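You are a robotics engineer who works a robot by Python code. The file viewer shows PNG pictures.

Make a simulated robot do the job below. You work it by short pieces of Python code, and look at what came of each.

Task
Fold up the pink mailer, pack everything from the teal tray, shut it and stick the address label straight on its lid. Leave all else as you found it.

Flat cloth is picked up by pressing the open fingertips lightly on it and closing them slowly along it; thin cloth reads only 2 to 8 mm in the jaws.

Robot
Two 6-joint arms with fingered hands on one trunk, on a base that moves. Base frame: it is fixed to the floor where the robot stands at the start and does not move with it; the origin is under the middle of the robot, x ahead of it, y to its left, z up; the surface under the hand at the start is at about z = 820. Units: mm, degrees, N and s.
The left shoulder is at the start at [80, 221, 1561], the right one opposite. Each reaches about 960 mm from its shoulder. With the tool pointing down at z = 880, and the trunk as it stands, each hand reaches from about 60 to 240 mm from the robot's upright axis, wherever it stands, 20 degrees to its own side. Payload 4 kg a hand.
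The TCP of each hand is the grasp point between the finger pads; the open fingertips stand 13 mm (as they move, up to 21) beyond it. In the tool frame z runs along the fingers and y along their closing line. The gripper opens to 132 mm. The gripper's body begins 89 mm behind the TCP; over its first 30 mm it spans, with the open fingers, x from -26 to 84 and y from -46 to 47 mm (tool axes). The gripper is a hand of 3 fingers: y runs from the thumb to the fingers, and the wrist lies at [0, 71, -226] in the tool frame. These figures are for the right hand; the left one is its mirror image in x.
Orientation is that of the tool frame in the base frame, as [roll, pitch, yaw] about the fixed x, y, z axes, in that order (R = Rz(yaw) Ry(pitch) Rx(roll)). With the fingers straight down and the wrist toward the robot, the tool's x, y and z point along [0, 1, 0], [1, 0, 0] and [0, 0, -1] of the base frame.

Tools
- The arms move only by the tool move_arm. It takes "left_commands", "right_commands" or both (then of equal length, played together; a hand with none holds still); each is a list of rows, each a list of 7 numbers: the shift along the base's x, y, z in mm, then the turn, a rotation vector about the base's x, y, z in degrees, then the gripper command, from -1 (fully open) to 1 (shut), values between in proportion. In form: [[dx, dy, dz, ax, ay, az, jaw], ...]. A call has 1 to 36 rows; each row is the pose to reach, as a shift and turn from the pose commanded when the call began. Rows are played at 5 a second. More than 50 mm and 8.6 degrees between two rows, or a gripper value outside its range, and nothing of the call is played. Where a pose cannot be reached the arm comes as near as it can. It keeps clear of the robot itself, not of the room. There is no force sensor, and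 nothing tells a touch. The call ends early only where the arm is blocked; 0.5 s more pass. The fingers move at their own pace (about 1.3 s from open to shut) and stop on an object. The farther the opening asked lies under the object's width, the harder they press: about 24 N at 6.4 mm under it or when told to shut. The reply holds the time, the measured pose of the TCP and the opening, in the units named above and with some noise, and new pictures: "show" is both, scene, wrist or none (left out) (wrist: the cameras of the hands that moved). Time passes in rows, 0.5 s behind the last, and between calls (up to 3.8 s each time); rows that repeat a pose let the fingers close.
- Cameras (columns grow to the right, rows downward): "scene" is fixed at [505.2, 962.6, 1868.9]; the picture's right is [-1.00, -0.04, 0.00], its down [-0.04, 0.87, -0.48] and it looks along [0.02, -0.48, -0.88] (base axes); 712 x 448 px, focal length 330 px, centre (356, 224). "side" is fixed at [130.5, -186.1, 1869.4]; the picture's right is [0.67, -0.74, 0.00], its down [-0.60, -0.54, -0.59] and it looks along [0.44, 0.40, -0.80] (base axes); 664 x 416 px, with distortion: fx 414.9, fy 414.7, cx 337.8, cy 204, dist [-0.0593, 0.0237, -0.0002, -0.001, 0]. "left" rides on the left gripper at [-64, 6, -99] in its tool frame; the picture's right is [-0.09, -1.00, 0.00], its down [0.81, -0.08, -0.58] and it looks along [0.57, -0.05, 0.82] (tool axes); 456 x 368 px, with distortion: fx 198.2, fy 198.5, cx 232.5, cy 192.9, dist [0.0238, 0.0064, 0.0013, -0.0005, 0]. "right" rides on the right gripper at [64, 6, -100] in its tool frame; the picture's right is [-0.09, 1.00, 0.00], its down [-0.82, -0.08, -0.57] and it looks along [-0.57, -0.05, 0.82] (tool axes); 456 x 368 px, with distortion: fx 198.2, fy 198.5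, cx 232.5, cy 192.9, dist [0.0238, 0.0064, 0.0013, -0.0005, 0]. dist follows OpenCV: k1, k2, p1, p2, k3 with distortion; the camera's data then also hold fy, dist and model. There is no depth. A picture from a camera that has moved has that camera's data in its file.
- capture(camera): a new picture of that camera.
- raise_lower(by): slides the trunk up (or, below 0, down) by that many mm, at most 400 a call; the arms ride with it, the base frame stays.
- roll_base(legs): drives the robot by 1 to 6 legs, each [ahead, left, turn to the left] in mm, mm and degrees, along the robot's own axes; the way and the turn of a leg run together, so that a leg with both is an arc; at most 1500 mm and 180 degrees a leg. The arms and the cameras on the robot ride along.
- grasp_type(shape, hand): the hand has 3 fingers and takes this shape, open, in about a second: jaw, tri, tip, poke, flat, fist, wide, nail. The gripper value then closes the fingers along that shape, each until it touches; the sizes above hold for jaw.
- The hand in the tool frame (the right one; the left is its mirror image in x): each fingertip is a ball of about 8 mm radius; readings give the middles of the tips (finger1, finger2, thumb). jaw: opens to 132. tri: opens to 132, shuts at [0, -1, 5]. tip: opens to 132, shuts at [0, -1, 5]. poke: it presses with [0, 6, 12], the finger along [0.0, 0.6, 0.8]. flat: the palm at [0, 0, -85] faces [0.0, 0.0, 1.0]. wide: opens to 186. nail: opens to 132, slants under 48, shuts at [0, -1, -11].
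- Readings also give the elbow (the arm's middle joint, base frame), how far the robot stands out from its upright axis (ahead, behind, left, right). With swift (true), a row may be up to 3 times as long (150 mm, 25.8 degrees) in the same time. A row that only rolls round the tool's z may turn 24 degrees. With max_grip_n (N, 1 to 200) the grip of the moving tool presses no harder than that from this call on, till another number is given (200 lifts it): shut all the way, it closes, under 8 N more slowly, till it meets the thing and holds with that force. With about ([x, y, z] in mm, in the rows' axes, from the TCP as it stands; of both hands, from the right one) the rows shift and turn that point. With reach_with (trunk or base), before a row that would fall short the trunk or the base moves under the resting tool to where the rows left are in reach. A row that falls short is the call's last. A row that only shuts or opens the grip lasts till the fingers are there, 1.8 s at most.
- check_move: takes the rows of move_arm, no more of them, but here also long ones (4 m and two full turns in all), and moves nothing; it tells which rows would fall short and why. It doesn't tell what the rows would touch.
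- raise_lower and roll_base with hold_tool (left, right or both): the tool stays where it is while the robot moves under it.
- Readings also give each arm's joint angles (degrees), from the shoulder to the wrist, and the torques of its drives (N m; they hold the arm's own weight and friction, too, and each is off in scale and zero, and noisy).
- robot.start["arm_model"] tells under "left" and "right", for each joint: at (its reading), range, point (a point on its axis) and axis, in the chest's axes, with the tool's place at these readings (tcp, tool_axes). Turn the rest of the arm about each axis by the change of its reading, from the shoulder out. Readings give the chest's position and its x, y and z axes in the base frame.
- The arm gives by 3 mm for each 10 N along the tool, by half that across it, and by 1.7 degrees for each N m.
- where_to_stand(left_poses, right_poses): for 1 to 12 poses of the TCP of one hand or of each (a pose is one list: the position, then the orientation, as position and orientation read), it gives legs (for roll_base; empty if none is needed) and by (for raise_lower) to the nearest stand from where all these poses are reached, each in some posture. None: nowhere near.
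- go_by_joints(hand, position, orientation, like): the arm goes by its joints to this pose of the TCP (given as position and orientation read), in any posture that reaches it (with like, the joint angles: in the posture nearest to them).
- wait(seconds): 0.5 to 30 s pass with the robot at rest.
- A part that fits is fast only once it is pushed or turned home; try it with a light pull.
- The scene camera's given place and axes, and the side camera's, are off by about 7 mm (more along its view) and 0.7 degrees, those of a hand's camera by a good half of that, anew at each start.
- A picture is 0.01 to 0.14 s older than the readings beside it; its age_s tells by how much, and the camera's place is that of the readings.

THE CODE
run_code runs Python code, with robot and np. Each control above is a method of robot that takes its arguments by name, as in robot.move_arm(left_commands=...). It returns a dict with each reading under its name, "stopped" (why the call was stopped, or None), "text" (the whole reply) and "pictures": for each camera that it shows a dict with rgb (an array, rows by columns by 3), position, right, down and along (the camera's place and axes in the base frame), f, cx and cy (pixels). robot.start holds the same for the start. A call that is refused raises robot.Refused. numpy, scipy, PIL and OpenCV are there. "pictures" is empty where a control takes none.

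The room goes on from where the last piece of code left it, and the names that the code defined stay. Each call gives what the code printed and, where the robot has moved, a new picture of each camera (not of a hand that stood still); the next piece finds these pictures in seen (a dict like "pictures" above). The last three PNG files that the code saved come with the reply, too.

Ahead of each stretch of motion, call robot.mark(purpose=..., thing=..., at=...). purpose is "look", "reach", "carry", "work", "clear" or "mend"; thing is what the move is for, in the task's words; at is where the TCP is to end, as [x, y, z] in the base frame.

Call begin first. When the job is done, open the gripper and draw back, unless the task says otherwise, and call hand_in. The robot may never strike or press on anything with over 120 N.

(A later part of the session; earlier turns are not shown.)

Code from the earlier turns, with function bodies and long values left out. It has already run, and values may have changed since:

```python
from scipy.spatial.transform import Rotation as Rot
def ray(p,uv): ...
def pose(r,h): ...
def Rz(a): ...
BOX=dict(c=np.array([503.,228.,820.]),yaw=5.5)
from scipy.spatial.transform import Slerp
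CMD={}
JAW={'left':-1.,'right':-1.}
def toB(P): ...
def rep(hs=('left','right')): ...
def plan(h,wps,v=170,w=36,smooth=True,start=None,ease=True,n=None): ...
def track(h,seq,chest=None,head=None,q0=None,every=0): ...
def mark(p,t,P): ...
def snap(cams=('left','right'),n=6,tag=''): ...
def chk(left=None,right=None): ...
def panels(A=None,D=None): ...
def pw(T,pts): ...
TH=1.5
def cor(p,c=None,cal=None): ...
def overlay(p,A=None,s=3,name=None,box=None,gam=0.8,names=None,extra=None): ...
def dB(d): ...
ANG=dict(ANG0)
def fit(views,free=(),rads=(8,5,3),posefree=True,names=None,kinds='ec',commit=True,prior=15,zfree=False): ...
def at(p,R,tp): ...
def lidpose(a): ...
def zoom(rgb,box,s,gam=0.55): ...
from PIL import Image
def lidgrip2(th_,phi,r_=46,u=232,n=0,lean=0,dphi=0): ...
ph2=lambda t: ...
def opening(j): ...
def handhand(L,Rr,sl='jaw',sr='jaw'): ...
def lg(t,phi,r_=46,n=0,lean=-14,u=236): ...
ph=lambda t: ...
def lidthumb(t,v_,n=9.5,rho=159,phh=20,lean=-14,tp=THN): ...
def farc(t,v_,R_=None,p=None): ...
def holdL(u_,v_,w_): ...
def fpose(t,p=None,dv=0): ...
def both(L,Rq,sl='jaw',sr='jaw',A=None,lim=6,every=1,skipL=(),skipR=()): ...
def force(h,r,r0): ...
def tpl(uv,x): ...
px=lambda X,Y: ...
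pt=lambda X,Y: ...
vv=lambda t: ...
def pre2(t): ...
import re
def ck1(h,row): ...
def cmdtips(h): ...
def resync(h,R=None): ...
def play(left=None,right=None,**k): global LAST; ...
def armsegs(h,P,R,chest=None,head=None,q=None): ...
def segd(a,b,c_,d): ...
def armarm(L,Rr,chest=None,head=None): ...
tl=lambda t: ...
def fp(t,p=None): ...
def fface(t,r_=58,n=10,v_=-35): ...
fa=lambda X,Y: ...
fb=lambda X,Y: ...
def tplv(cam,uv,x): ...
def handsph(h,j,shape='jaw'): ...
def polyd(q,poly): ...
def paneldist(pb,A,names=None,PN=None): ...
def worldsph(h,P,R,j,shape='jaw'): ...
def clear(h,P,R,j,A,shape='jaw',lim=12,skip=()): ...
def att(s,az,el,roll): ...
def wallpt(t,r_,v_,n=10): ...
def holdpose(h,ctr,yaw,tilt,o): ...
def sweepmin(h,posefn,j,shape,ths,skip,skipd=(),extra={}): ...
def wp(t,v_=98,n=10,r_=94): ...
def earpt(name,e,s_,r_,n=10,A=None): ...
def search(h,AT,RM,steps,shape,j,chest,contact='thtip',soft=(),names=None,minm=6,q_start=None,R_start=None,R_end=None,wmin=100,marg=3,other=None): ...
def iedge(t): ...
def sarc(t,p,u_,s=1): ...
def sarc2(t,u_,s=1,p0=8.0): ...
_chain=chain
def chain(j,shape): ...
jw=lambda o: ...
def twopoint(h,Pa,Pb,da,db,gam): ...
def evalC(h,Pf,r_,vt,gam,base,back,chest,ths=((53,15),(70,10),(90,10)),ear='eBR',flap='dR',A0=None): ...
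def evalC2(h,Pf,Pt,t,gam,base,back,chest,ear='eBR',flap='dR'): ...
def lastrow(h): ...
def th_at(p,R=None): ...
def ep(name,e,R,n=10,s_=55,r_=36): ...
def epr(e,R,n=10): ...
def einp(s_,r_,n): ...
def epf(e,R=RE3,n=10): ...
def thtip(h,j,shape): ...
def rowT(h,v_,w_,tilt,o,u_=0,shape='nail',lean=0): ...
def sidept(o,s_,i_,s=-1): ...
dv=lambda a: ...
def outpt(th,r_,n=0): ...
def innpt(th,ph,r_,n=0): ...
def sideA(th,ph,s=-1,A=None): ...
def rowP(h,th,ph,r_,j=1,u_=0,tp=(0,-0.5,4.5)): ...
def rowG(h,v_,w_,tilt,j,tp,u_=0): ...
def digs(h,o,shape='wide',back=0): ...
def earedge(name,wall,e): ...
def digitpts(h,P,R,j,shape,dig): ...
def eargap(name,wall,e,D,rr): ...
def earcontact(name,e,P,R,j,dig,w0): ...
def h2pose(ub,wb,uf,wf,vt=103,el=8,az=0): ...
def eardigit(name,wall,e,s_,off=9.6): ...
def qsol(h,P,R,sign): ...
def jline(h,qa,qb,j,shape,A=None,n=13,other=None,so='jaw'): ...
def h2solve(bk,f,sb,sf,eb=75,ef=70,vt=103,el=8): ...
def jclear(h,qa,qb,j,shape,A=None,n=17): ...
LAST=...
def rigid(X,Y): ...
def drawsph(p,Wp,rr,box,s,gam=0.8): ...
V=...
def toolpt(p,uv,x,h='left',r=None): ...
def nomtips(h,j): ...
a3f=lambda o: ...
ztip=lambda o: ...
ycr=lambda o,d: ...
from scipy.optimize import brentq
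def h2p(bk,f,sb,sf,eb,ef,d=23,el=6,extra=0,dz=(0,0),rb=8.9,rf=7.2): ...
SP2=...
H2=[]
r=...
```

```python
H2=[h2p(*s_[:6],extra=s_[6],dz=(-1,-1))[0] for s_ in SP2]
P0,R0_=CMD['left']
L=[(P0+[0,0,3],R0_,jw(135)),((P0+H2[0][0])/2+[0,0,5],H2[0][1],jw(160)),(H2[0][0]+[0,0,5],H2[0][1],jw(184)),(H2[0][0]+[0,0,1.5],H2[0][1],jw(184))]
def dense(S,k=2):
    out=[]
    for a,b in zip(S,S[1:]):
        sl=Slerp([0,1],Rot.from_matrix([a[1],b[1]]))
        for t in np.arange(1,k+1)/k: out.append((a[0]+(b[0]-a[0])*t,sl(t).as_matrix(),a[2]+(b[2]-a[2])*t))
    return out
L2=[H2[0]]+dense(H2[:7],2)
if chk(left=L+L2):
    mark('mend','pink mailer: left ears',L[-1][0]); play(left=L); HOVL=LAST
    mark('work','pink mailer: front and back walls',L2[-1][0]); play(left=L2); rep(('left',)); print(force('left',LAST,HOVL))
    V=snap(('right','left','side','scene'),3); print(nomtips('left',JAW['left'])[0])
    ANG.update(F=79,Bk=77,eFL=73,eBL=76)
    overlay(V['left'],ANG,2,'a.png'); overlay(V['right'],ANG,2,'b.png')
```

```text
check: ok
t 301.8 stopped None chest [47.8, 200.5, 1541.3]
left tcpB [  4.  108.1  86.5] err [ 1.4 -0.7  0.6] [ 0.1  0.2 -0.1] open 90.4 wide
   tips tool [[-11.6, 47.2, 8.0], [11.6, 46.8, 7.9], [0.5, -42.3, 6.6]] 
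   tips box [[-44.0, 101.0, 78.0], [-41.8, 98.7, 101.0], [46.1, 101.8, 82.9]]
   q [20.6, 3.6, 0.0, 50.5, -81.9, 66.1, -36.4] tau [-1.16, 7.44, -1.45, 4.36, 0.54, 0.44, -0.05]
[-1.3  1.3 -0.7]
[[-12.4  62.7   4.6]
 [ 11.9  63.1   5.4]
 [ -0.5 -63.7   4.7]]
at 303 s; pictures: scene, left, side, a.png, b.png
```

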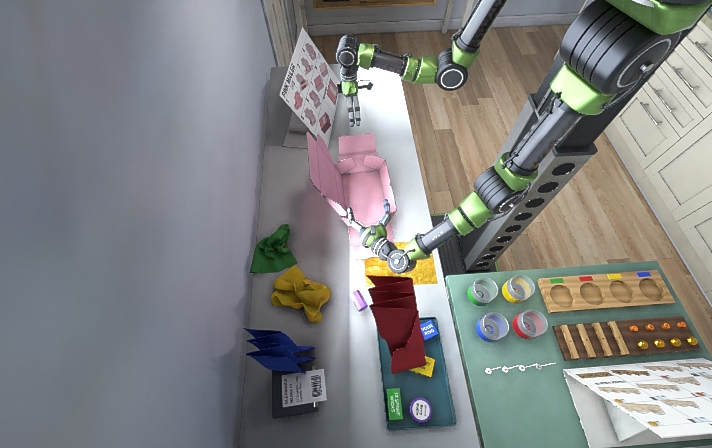

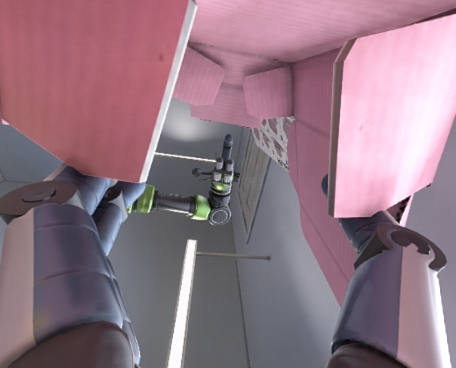

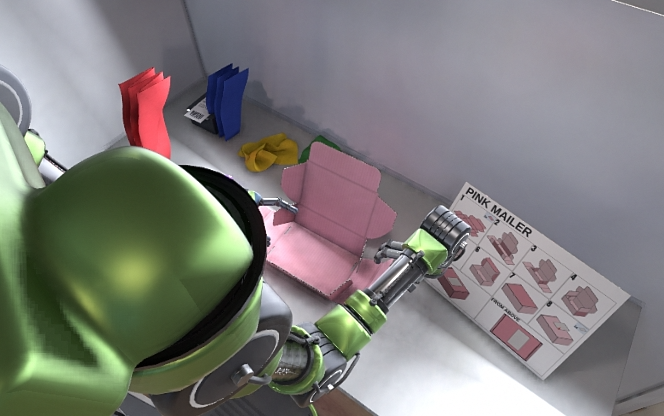

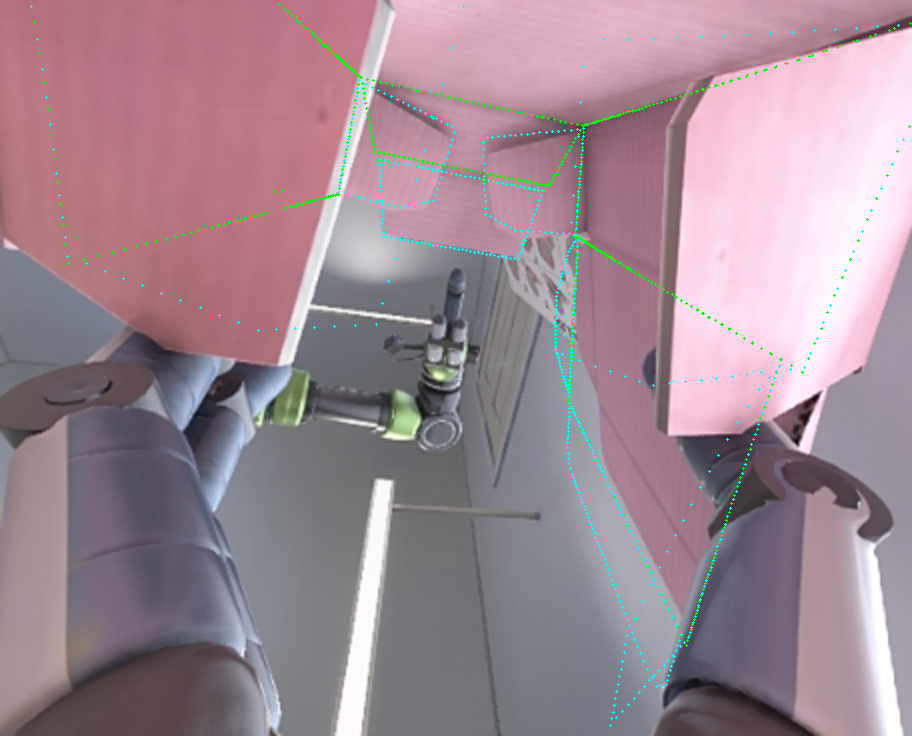

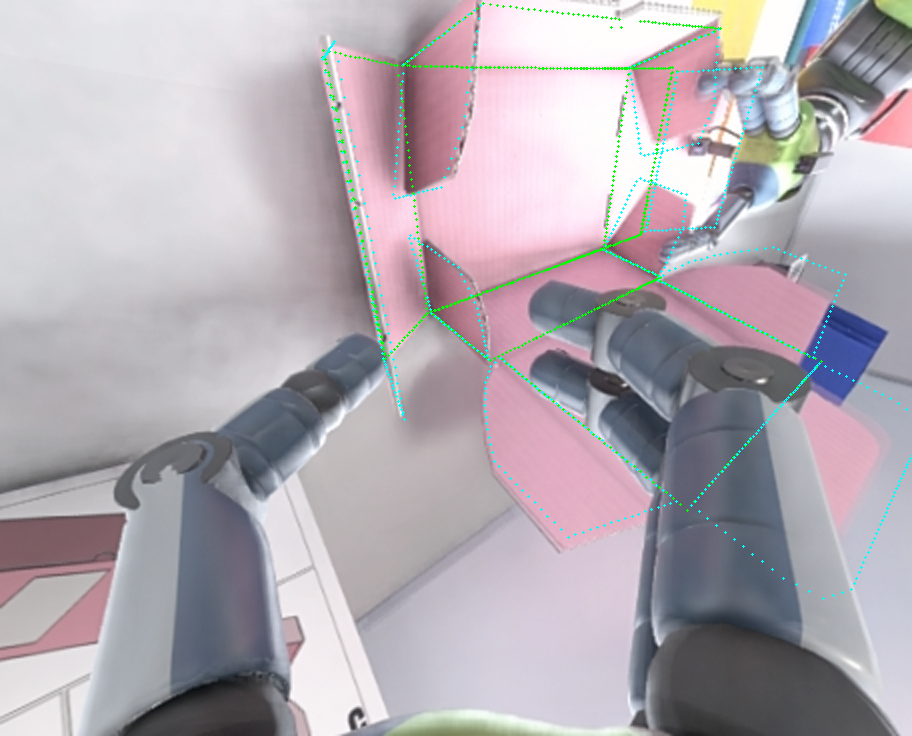

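```python
V=snap(('right','left','side','scene'),3)
ANG.update(F=72,Bk=72,eFL=61,eBL=62)
fit([V['right'],V['left'],V['side'],V['scene']],free=('F','Bk','eFL','eBL','lid','eFR','eBR'),rads=(10,6,3))
overlay(V['left'],ANG,2,'a.png')
for n in ('eFL','eBL'): print(n,np.round(earedge(n,ANG['F' if n[1]=='F' else 'Bk'],ANG[n])[0][[5,4,3,2]],1).tolist())
print(np.round([toB(t) for t in cmdtips('left')],1),np.round(toB(CMD['left'][0]),1))
```

```text
fit n [254, 211, 360, 252] med 0.30 c [511.75 255.89 822.  ] yaw 10.44 {'F': 73.7, 'Bk': 70.3, 'eFL': 62.0, 'eBL': 61.4, 'lid': -1.4, 'eFR': 67.6, 'eBR': 72.4}
eFL [[-97.2, 118.0, 69.7], [-56.0, 140.2, 77.6], [-31.1, 151.9, 71.2], [-17.3, 151.9, 24.1]]
eBL [[101.1, 118.0, 68.0], [60.7, 140.7, 78.3], [35.7, 152.7, 73.6], [19.1, 152.7, 27.5]]
[[-59.1 102.5  78. ]
 [-57.7  99.2 102. ]
 [ 67.8 101.5  80. ]] [  4.3 106.   85.9]
at 303 s; pictures: scene, side, a.png
```

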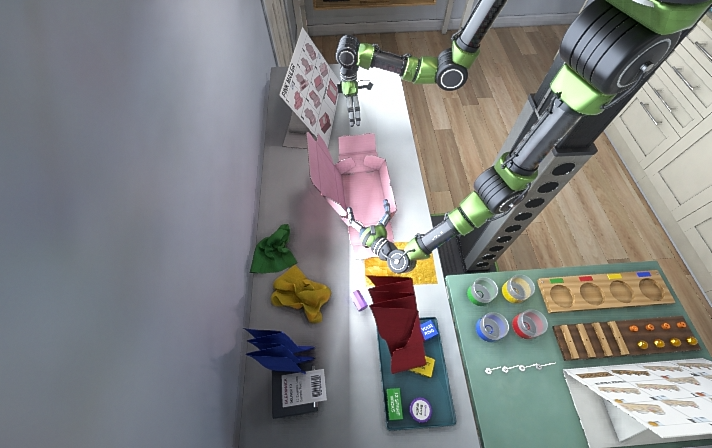

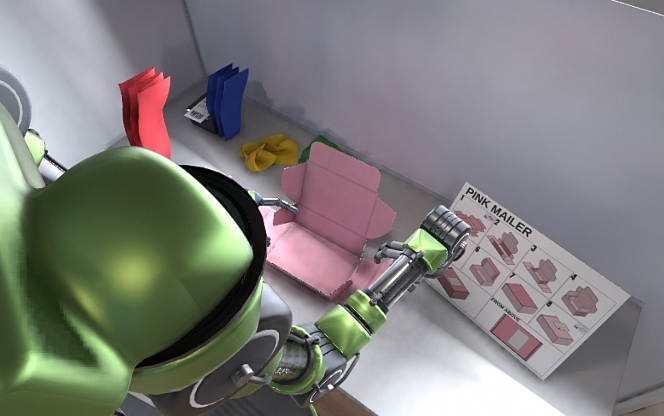

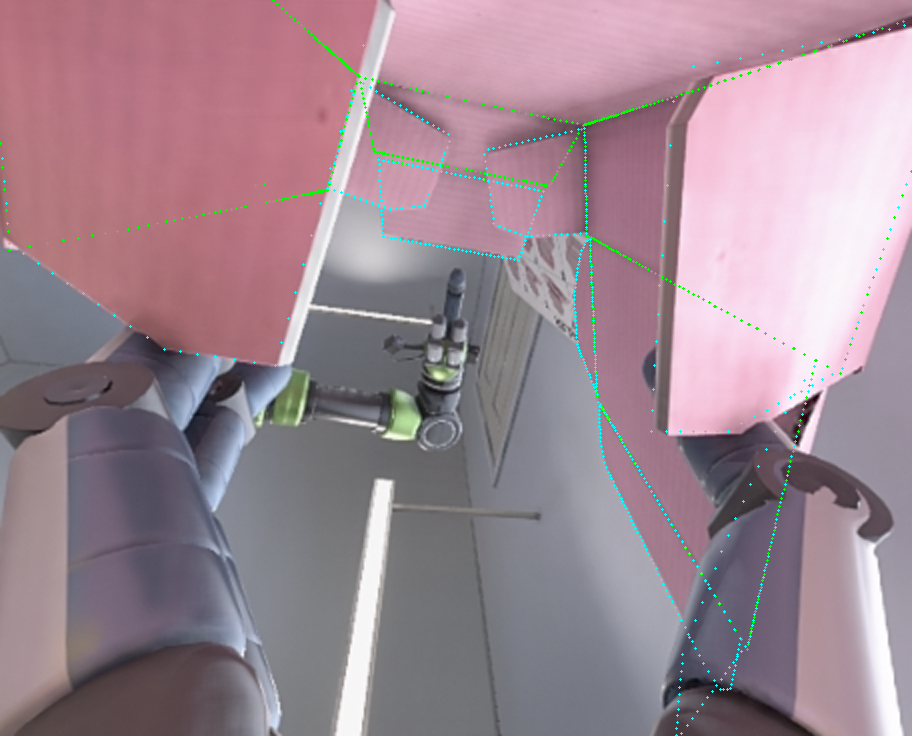

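```python
P0,R0_=CMD['left']; j=JAW['left']
L=[(P0+dB(d),R0_,j) for d in ([0,-1.5,-1],[0,-4,-2],[-0.7,-7,-3],[-1.5,-10,-4])]
if chk(left=L):
    mark('work','pink mailer: front and back walls',L[-1][0]); play(left=L); rep(('left',)); print(force('left',LAST,HOVL))
    V=snap(('right','left','side','scene'),3)
    ANG.update(F=81,Bk=78,eFL=68,eBL=68)
    overlay(V['left'],ANG,2,'a.png'); overlay(V['right'],ANG,2,'b.png')
```

```text
check: ok
t 303.9 stopped None chest [47.3, 201.8, 1542.1]
left tcpB [ 3.3 97.8 85. ] err [0.5 1.9 3.1] [ 0.6 -0.  -0. ] open 113.2 wide
   tips tool [[-12.6, 62.7, 5.1], [12.2, 63.5, 6.8], [-0.7, -65.3, 4.5]] 
   tips box [[-60.2, 94.0, 76.7], [-59.1, 89.4, 101.1], [68.4, 93.7, 78.9]]
   q [19.1, 3.1, 0.0, 51.1, -81.0, 64.6, -37.0] tau [-2.81, 1.7, -1.38, 1.16, -1.82, -0.77, -0.74]
[ -2.6  -2.4 -12.3]
at 304 s; pictures: scene, left, side, a.png, b.png
```

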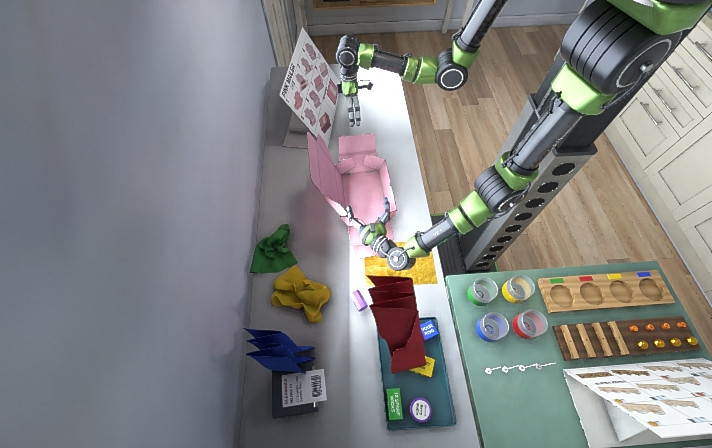

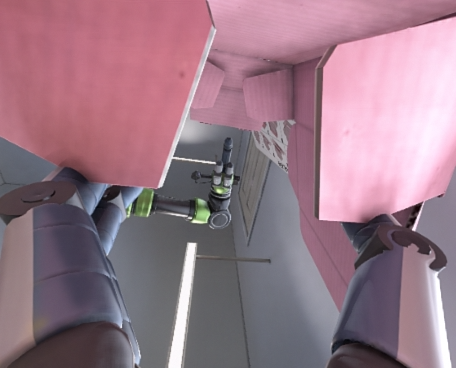

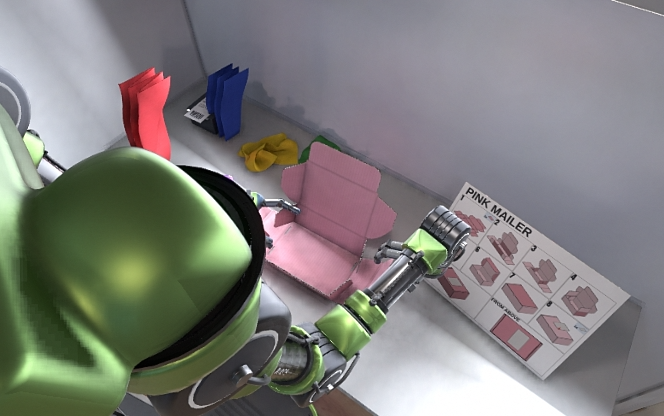

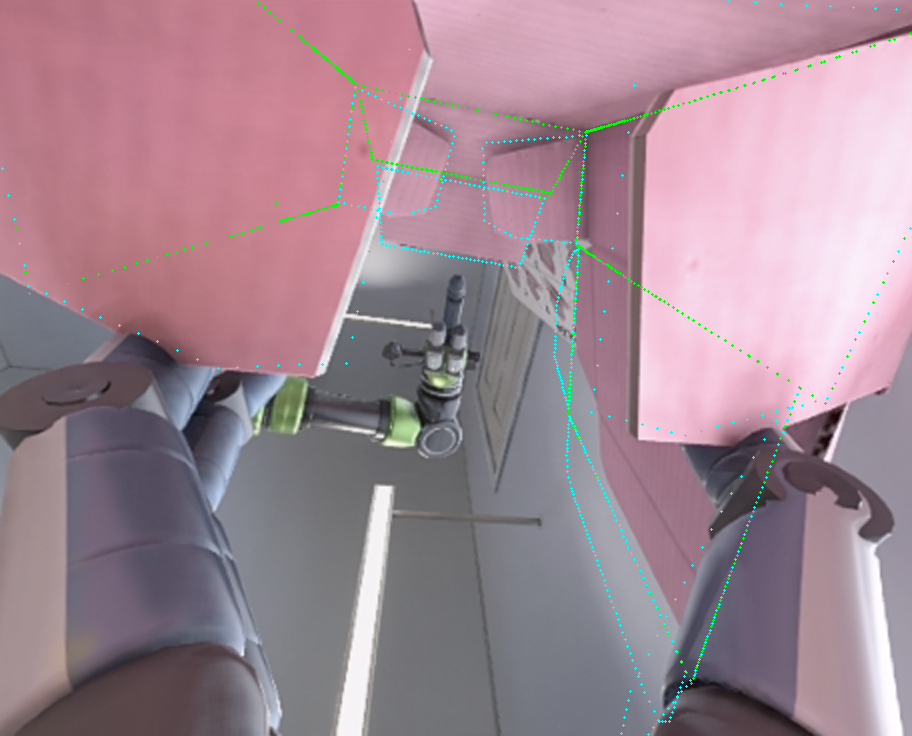

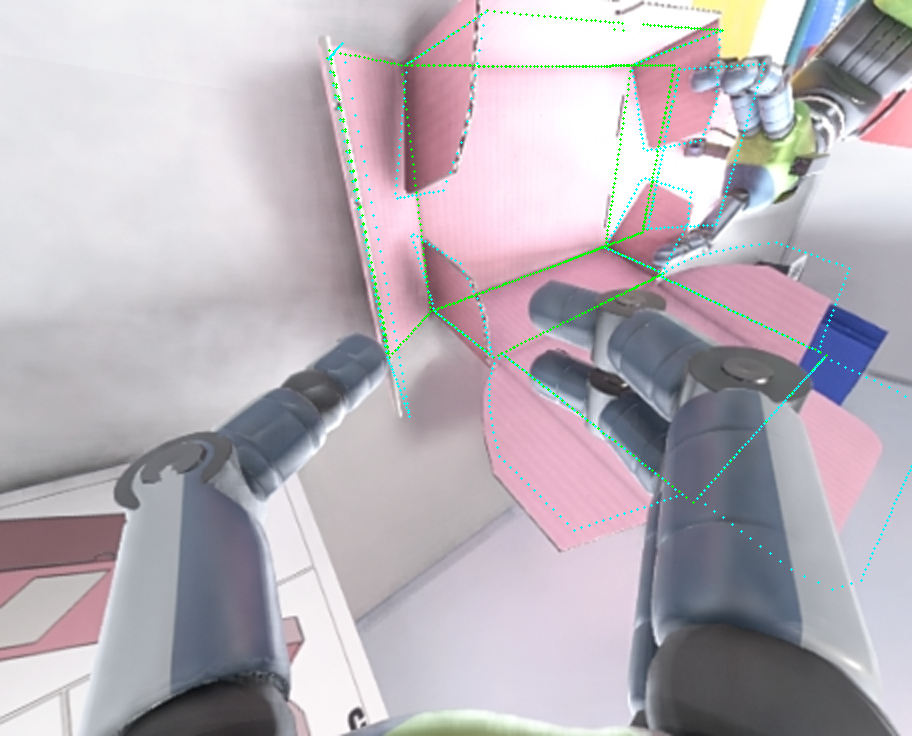

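```python
CP=np.array([-6,0,-34.])
P0,R0_=CMD['left']; c0=toB(P0+R0_@CP); j0=JAW['left']; print(c0,j0,_chain(1.0,'jaw')[0])
Rb=Rz(-BOX['yaw'])@R0_; print(np.round(Rot.from_matrix(Rb@att(1,0,6,85.5).T).as_rotvec(degrees=True),2))
def h2row(u_,v_,w_,el,roll,j): return (*at([u_,v_,w_],att(1,0,el,roll),CP),j)
u0,v0,w0=c0
L=[h2row(u0,v0,w0-2.2,8,85.5,j0),h2row(u0,v0,w0-4.5,10,85.5,j0)]
L2=[h2row(u0-0.4*k,v0-0.6*k,w0-4.5-dw,10,ro,j0+(1-j0)*k/5) for k,dw,ro in ((1,1.5,85.5),(2,3,85.2),(3,4.5,84.5),(4,6,83.5),(5,7,82.5))]
L2+=[h2row(u0-2,v0-3,w0-11.5,10,82,1)]
P,R,_=L2[-1]; print('cam box low',[round(toB(P+R@np.array([-84,6,z]))[2]+4,1) for z in (-89,-119)])
if chk(left=L+L2):
    mark('work','pink mailer: front and back walls',L2[-1][0]); play(left=L+L2); rep(('left',)); print(force('left',LAST,HOVL))
    V=snap(('right','left','side','scene'),3); print(nomtips('left',JAW['left'])[0])
    ANG.update(F=88,Bk=88,eFL=75,eBL=75)
    overlay(V['left'],ANG,2,'a.png'); overlay(V['right'],ANG,2,'b.png')
```

```text
[  2.53 130.41  79.51] -0.22424023153055606 [[ 33. -92.]
 [ 33. -46.]
 [ 17. -16.]
 [  8.   5.]]
[-0.   -0.03 -0.31]
cam box low [6.3, 11.5]
check: ok
t 306.1 stopped None chest [46.5, 200.6, 1542.9]
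left tcpB [ 3.8 93.7 73.5] err [2.4 0.8 5.5] [ 0.9 -0.4 -0. ] open 9.1 wide
   tips tool [[-11.7, 5.3, 1.5], [11.9, 4.2, 0.9], [0.2, -1.1, -2.6]] 
   tips box [[-3.0, 94.2, 62.5], [1.2, 90.5, 85.5], [4.9, 96.2, 74.0]]
   q [17.9, 1.5, 0.0, 54.6, -85.6, 59.9, -33.2] tau [-2.16, 0.37, -1.61, -0.82, -2.7, -1.43, -1.22]
[ -2.6  -0.8 -17.5]
[[-11.8   5.6   1.1]
 [ 11.9   4.5   0.9]
 [ -0.3  -1.4  -3.3]]
at 306 s; pictures: scene, left, side, a.png, b.png
```

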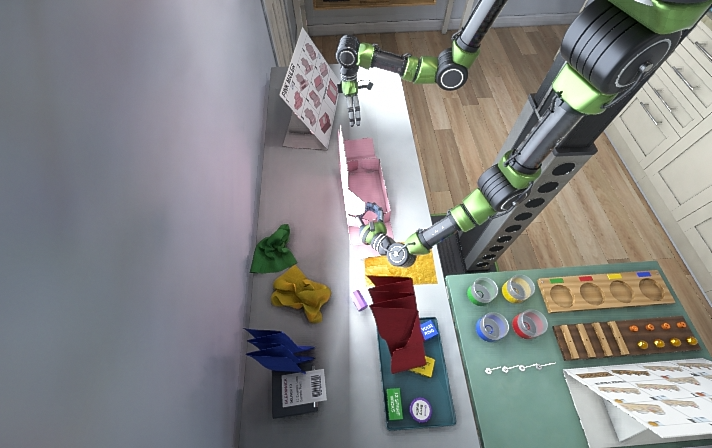

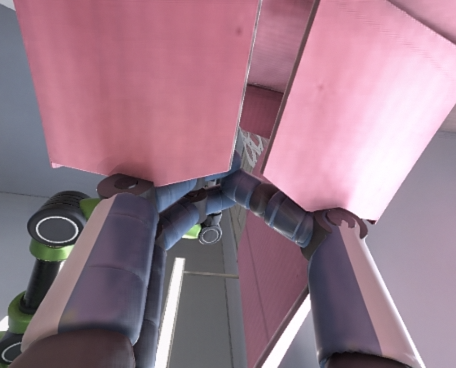

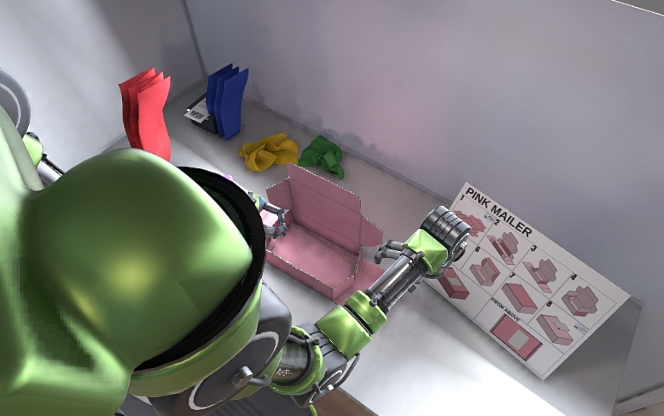

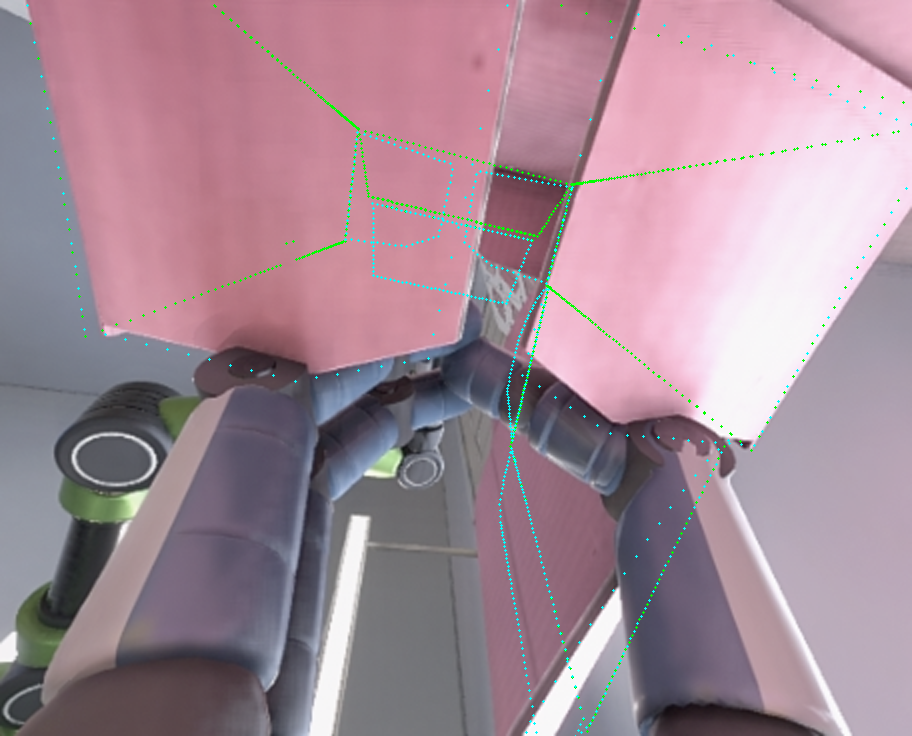

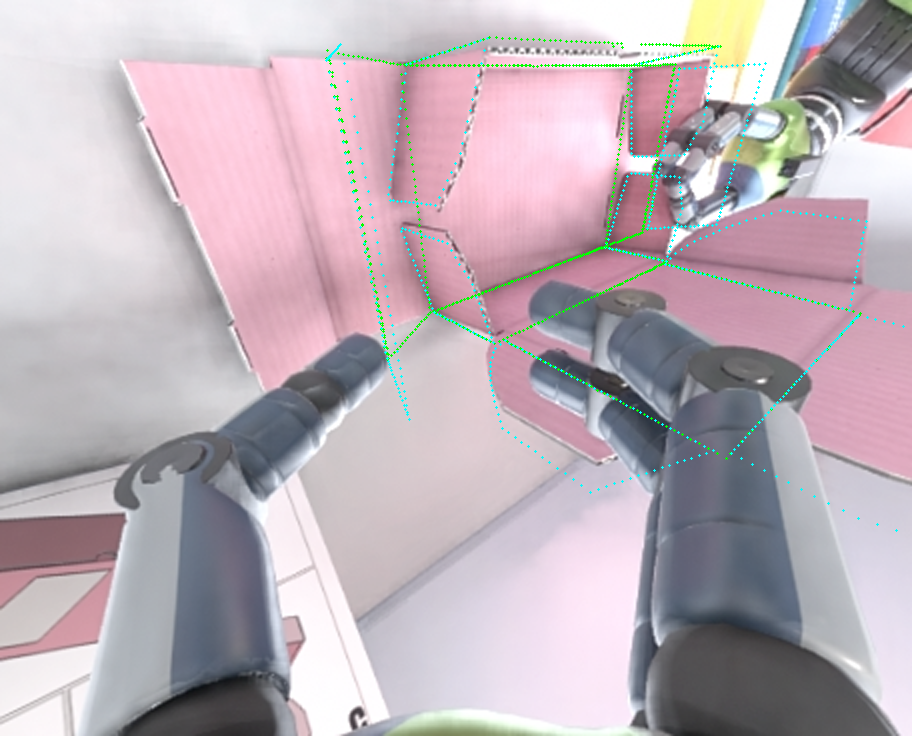

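```python
ANG.update(F=92,Bk=93,eFL=72,eBL=72,oR=3,sR=18,iR=17,sL=14,iL=14)
fit([V['right'],V['left'],V['side'],V['scene']],free=('F','Bk','eFL','eBL','lid','eFR','eBR','oR','sR','iR','dL','dR','tuck'),rads=(12,8,5,3))
overlay(V['right'],ANG,2,'a.png'); overlay(V['side'],ANG,6,'b.png',box=(250,150,410,310)); overlay(V['scene'],ANG,6,'c.png',box=(300,115,450,295))
for n in ('eFR','eBR','iR','dR','lid'):
    T,poly,_=panels(ANG)[n]; print(n,np.round(pw(T,poly)+[0,0,TH]).tolist())
```

```text
fit n [292, 93, 324, 80] med 0.25 c [512.12 255.64 822.  ] yaw 10.28 {'F': 88.5, 'Bk': 93.5, 'eFL': 79.0, 'eBL': 72.6, 'lid': -1.8, 'eFR': 69.5, 'eBR': 73.2, 'oR': -2.1, 'sR': 40.9, 'iR': -4.6, 'dL': 47.7, 'dR': 1.0, 'tuck': 0.0}
eFR [[-77.0, -117.0, 3.0], [-12.0, -141.0, 5.0], [-9.0, -142.0, 8.0], [-10.0, -142.0, 57.0], [-34.0, -134.0, 70.0], [-79.0, -117.0, 73.0]]
eBR [[77.0, -117.0, 3.0], [10.0, -137.0, -1.0], [7.0, -138.0, 2.0], [4.0, -138.0, 51.0], [27.0, -131.0, 65.0], [72.0, -117.0, 72.0]]
iR [[-73.0, -199.0, 3.0], [-70.0, -258.0, 43.0], [70.0, -258.0, 43.0], [73.0, -199.0, 3.0]]
dR [[72.0, -109.0, 76.0], [72.0, -121.0, 79.0], [71.0, -135.0, 89.0], [71.0, -149.0, 104.0], [70.0, -161.0, 120.0], [69.0, -173.0, 139.0], [68.0, -173.0, 193.0], [68.0, -109.0, 216.0]]
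lid [[72.0, -109.0, 74.0], [68.0, -109.0, 222.0], [68.0, 109.0, 222.0], [72.0, 109.0, 74.0]]
at 306 s; pictures: a.png, b.png, c.png
```

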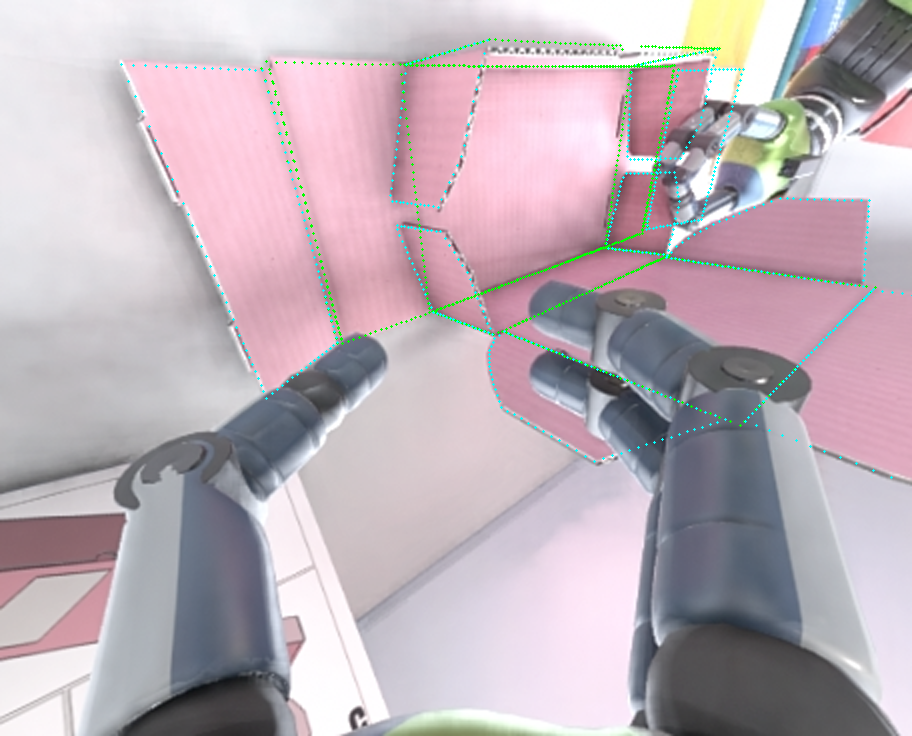

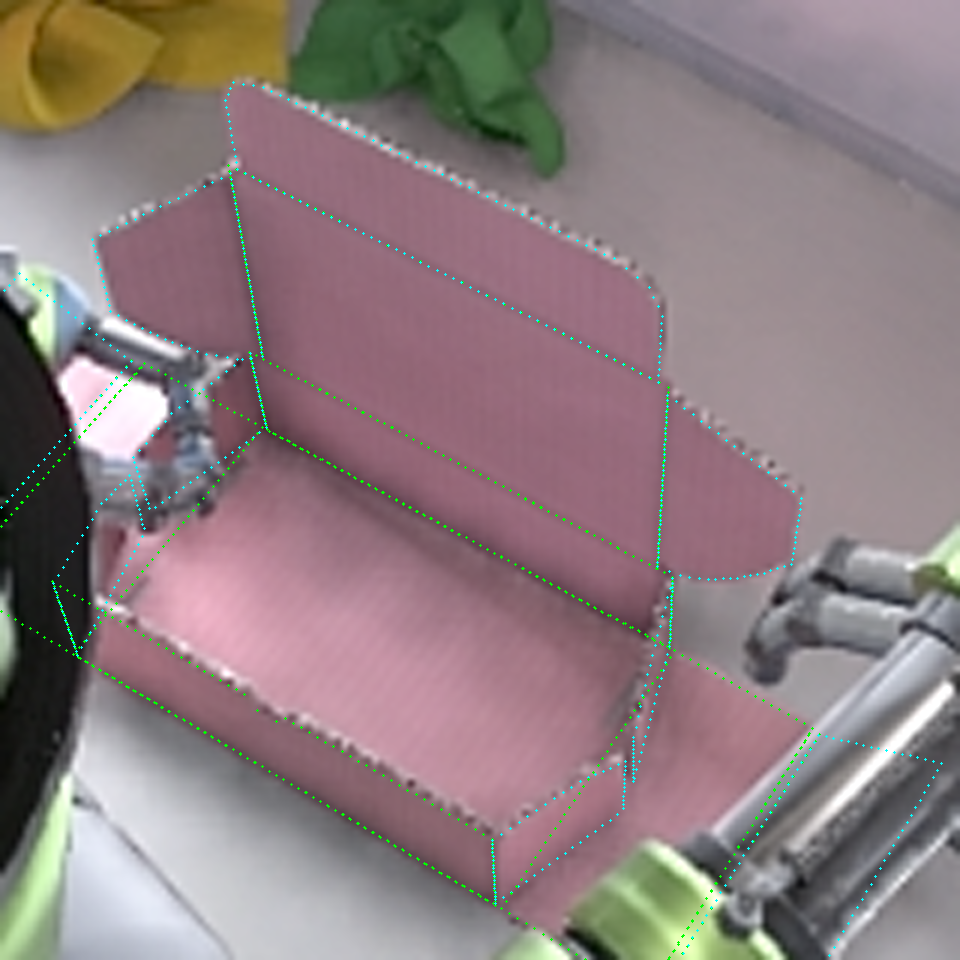

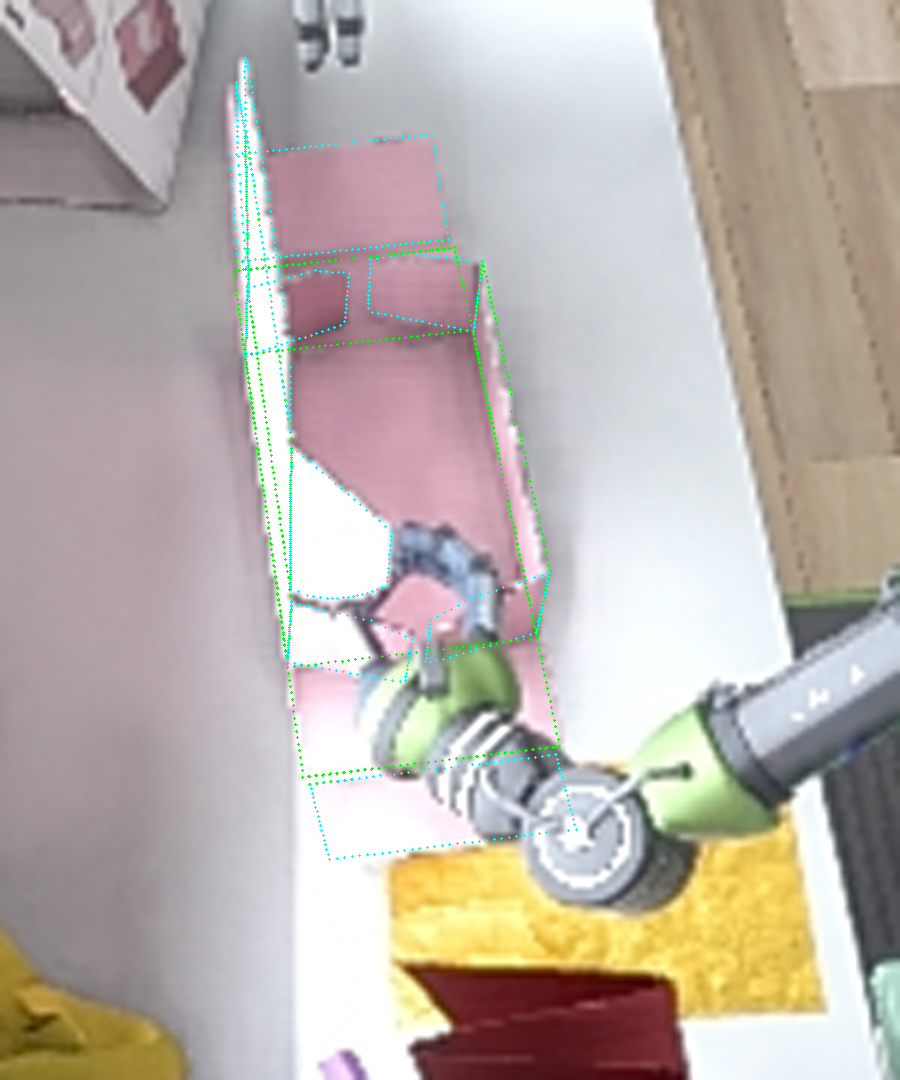

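```python
ANG.update(oR=0,sR=18,iR=17)
P0,R0_=CMD['left']; c1=toB(P0+R0_@CP); print(c1)
uL,vL,wL=c1
L=[h2row(uL+du,vL,wL+dw,10,ro,j) for du,dw,ro,j in ((0,0.3,83,0.75),(0,1,84,0.5),(0,1.8,84.8,0.25),(0,2.6,85.4,0.0),(0,3.4,85.8,-0.2),(0,4,86,-0.4),(0,4.3,86,-0.53))]
Rq=plan('right',[rowT('right',275,118,55,44,shape='jaw'),rowT('right',290,70,70,44,shape='jaw')],v=90)
both(None,Rq,'wide','jaw',A=sideA(30,65),lim=20,skipL=('eFL','eBL','iL','dL','sL','oL','table')); track('right',Rq)
if chk(L,Rq):
    mark('mend','pink mailer: right side wall',Rq[-1][0]); play(L,Rq); rep(); print(force('left',LAST,HOVL))
    V=snap(('right','left','side','scene'),3); print(nomtips('left',JAW['left'])[0])
    ANG.update(F=78,Bk=78,oR=22)
    overlay(V['left'],ANG,2,'a.png'); overlay(V['right'],ANG,2,'b.png')
```

```text
[ -0.16 127.72  68.01]
hand-hand min (288, 'f2tip', 'f2tip') row 0 of 7
right 7 rows, margin 14.3 max step 11.2 end [  29.   23.   48.   25.  -89. -128.]
check: ok
t 308.9 stopped None chest [48.8, 200.1, 1540.5]
left tcpB [ 0.7 93.4 72.7] err [0.4 0.2 0.4] [ 0.3 -0.   0.2] open 128.1 wide
   tips tool [[-12.0, 69.2, 7.1], [12.1, 67.5, 7.0], [-0.5, -65.8, 6.8]] 
   tips box [[-69.2, 87.5, 64.3], [-65.8, 83.4, 87.9], [66.3, 87.8, 66.5]]
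   q [18.2, 1.7, 0.0, 53.3, -82.6, 61.9, -38.1] tau [-1.13, 7.25, -1.39, 4.92, 0.84, 0.52, -0.06]
right tcpB [   0.8 -282.9  100.3] err [ 0.8  0.2 -0.2] [-0.   0.1  0.1] open 43.2 jaw
   tips tool [[11.6, 30.7, 5.0], [-11.7, 29.8, 5.2], [0.6, -30.7, 3.6]] 
   tips box [[-10.8, -267.8, 127.5], [12.5, -267.8, 126.5], [0.1, -290.0, 70.2]]
   q [29.4, 21.7, 0.0, 50.6, 24.5, -90.1, -127.8] tau [-0.26, 16.67, 0.49, 6.4, 0.44, -0.43, 0.06]
[-1.7  1.6  0.6]
[[-12.   69.3   7.4]
 [ 12.5  67.6   6.8]
 [  0.5 -66.3   7.1]]
at 309 s; pictures: scene, right, left, side, a.png, b.png
```

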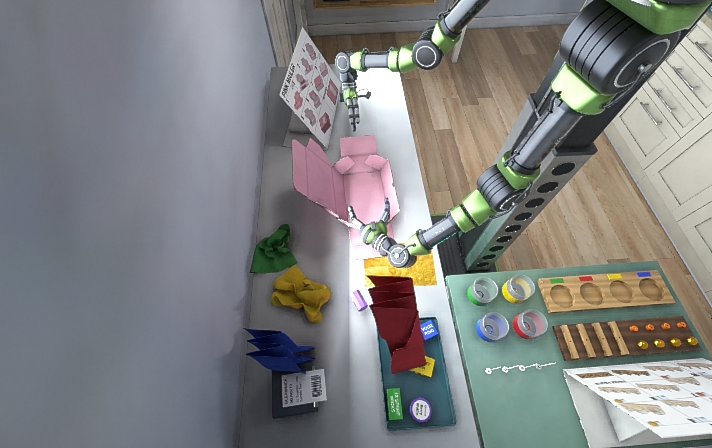

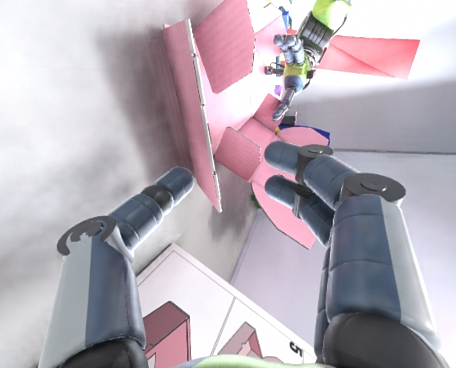

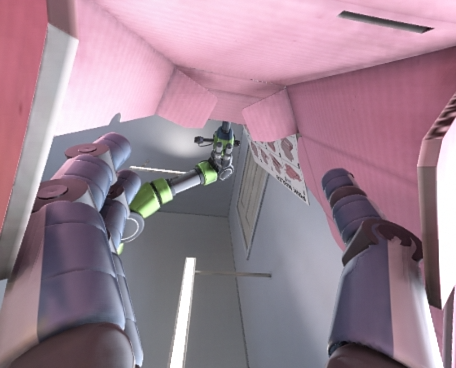

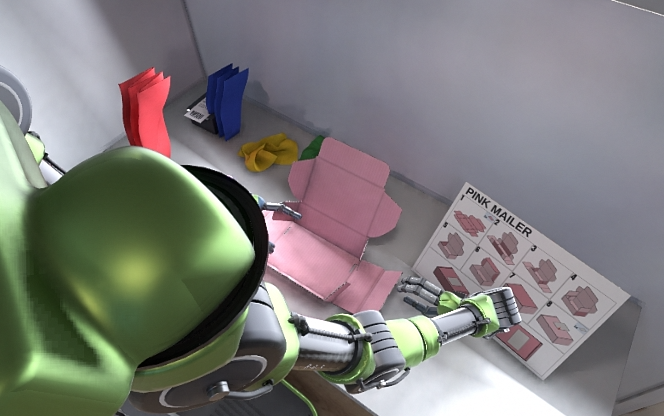

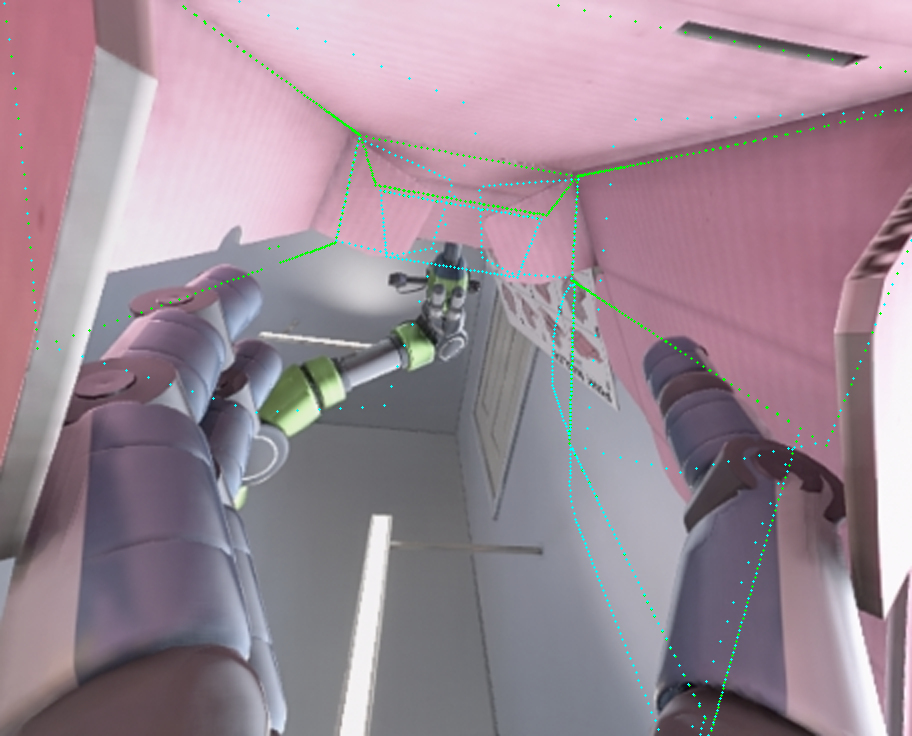

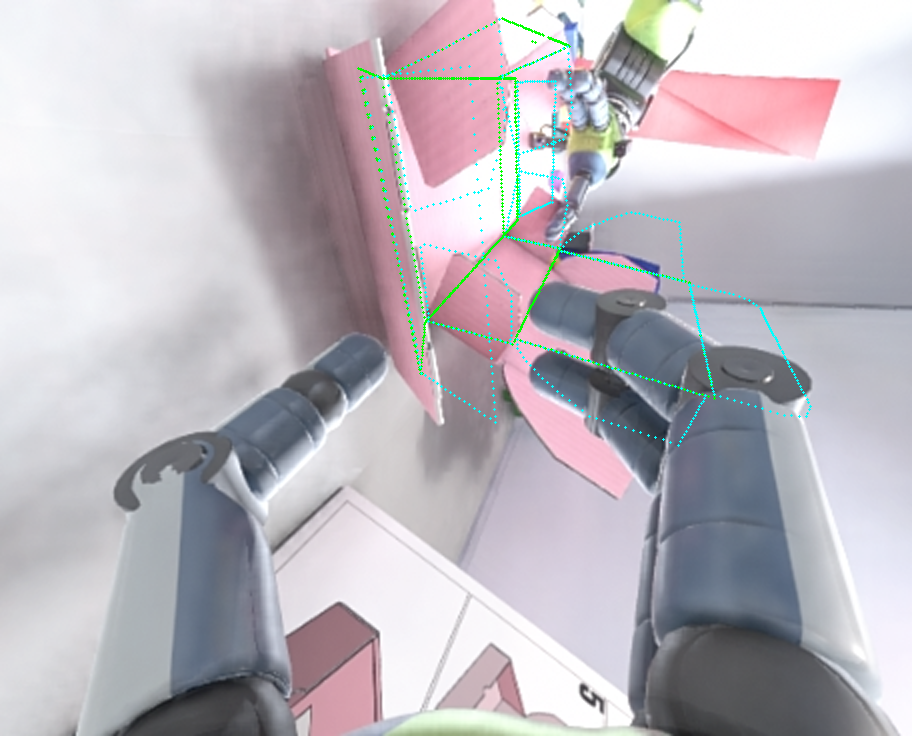

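```python
ANG.update(F=64,Bk=55,oR=8,sR=18,iR=17,eFL=30,eBL=40,lid=-1.5)
fit([V['right'],V['left'],V['side'],V['scene']],free=('F','Bk','eFL','eBL','eFR','eBR','oR','sR','iR','dL'),rads=(14,10,6,3))
overlay(V['right'],ANG,2,'a.png'); overlay(V['left'],ANG,2,'b.png'); overlay(V['scene'],ANG,6,'c.png',box=(280,115,430,295))
```

```text
fit n [167, 218, 338, 355] med 0.25 c [508.89 256.03 822.  ] yaw 9.41 {'F': 66.4, 'Bk': 57.8, 'eFL': 17.6, 'eBL': 52.3, 'eFR': 71.0, 'eBR': 77.1, 'oR': 11.3, 'sR': 20.4, 'iR': 15.0, 'dL': 49.1}
at 309 s; pictures: a.png, b.png, c.png
```

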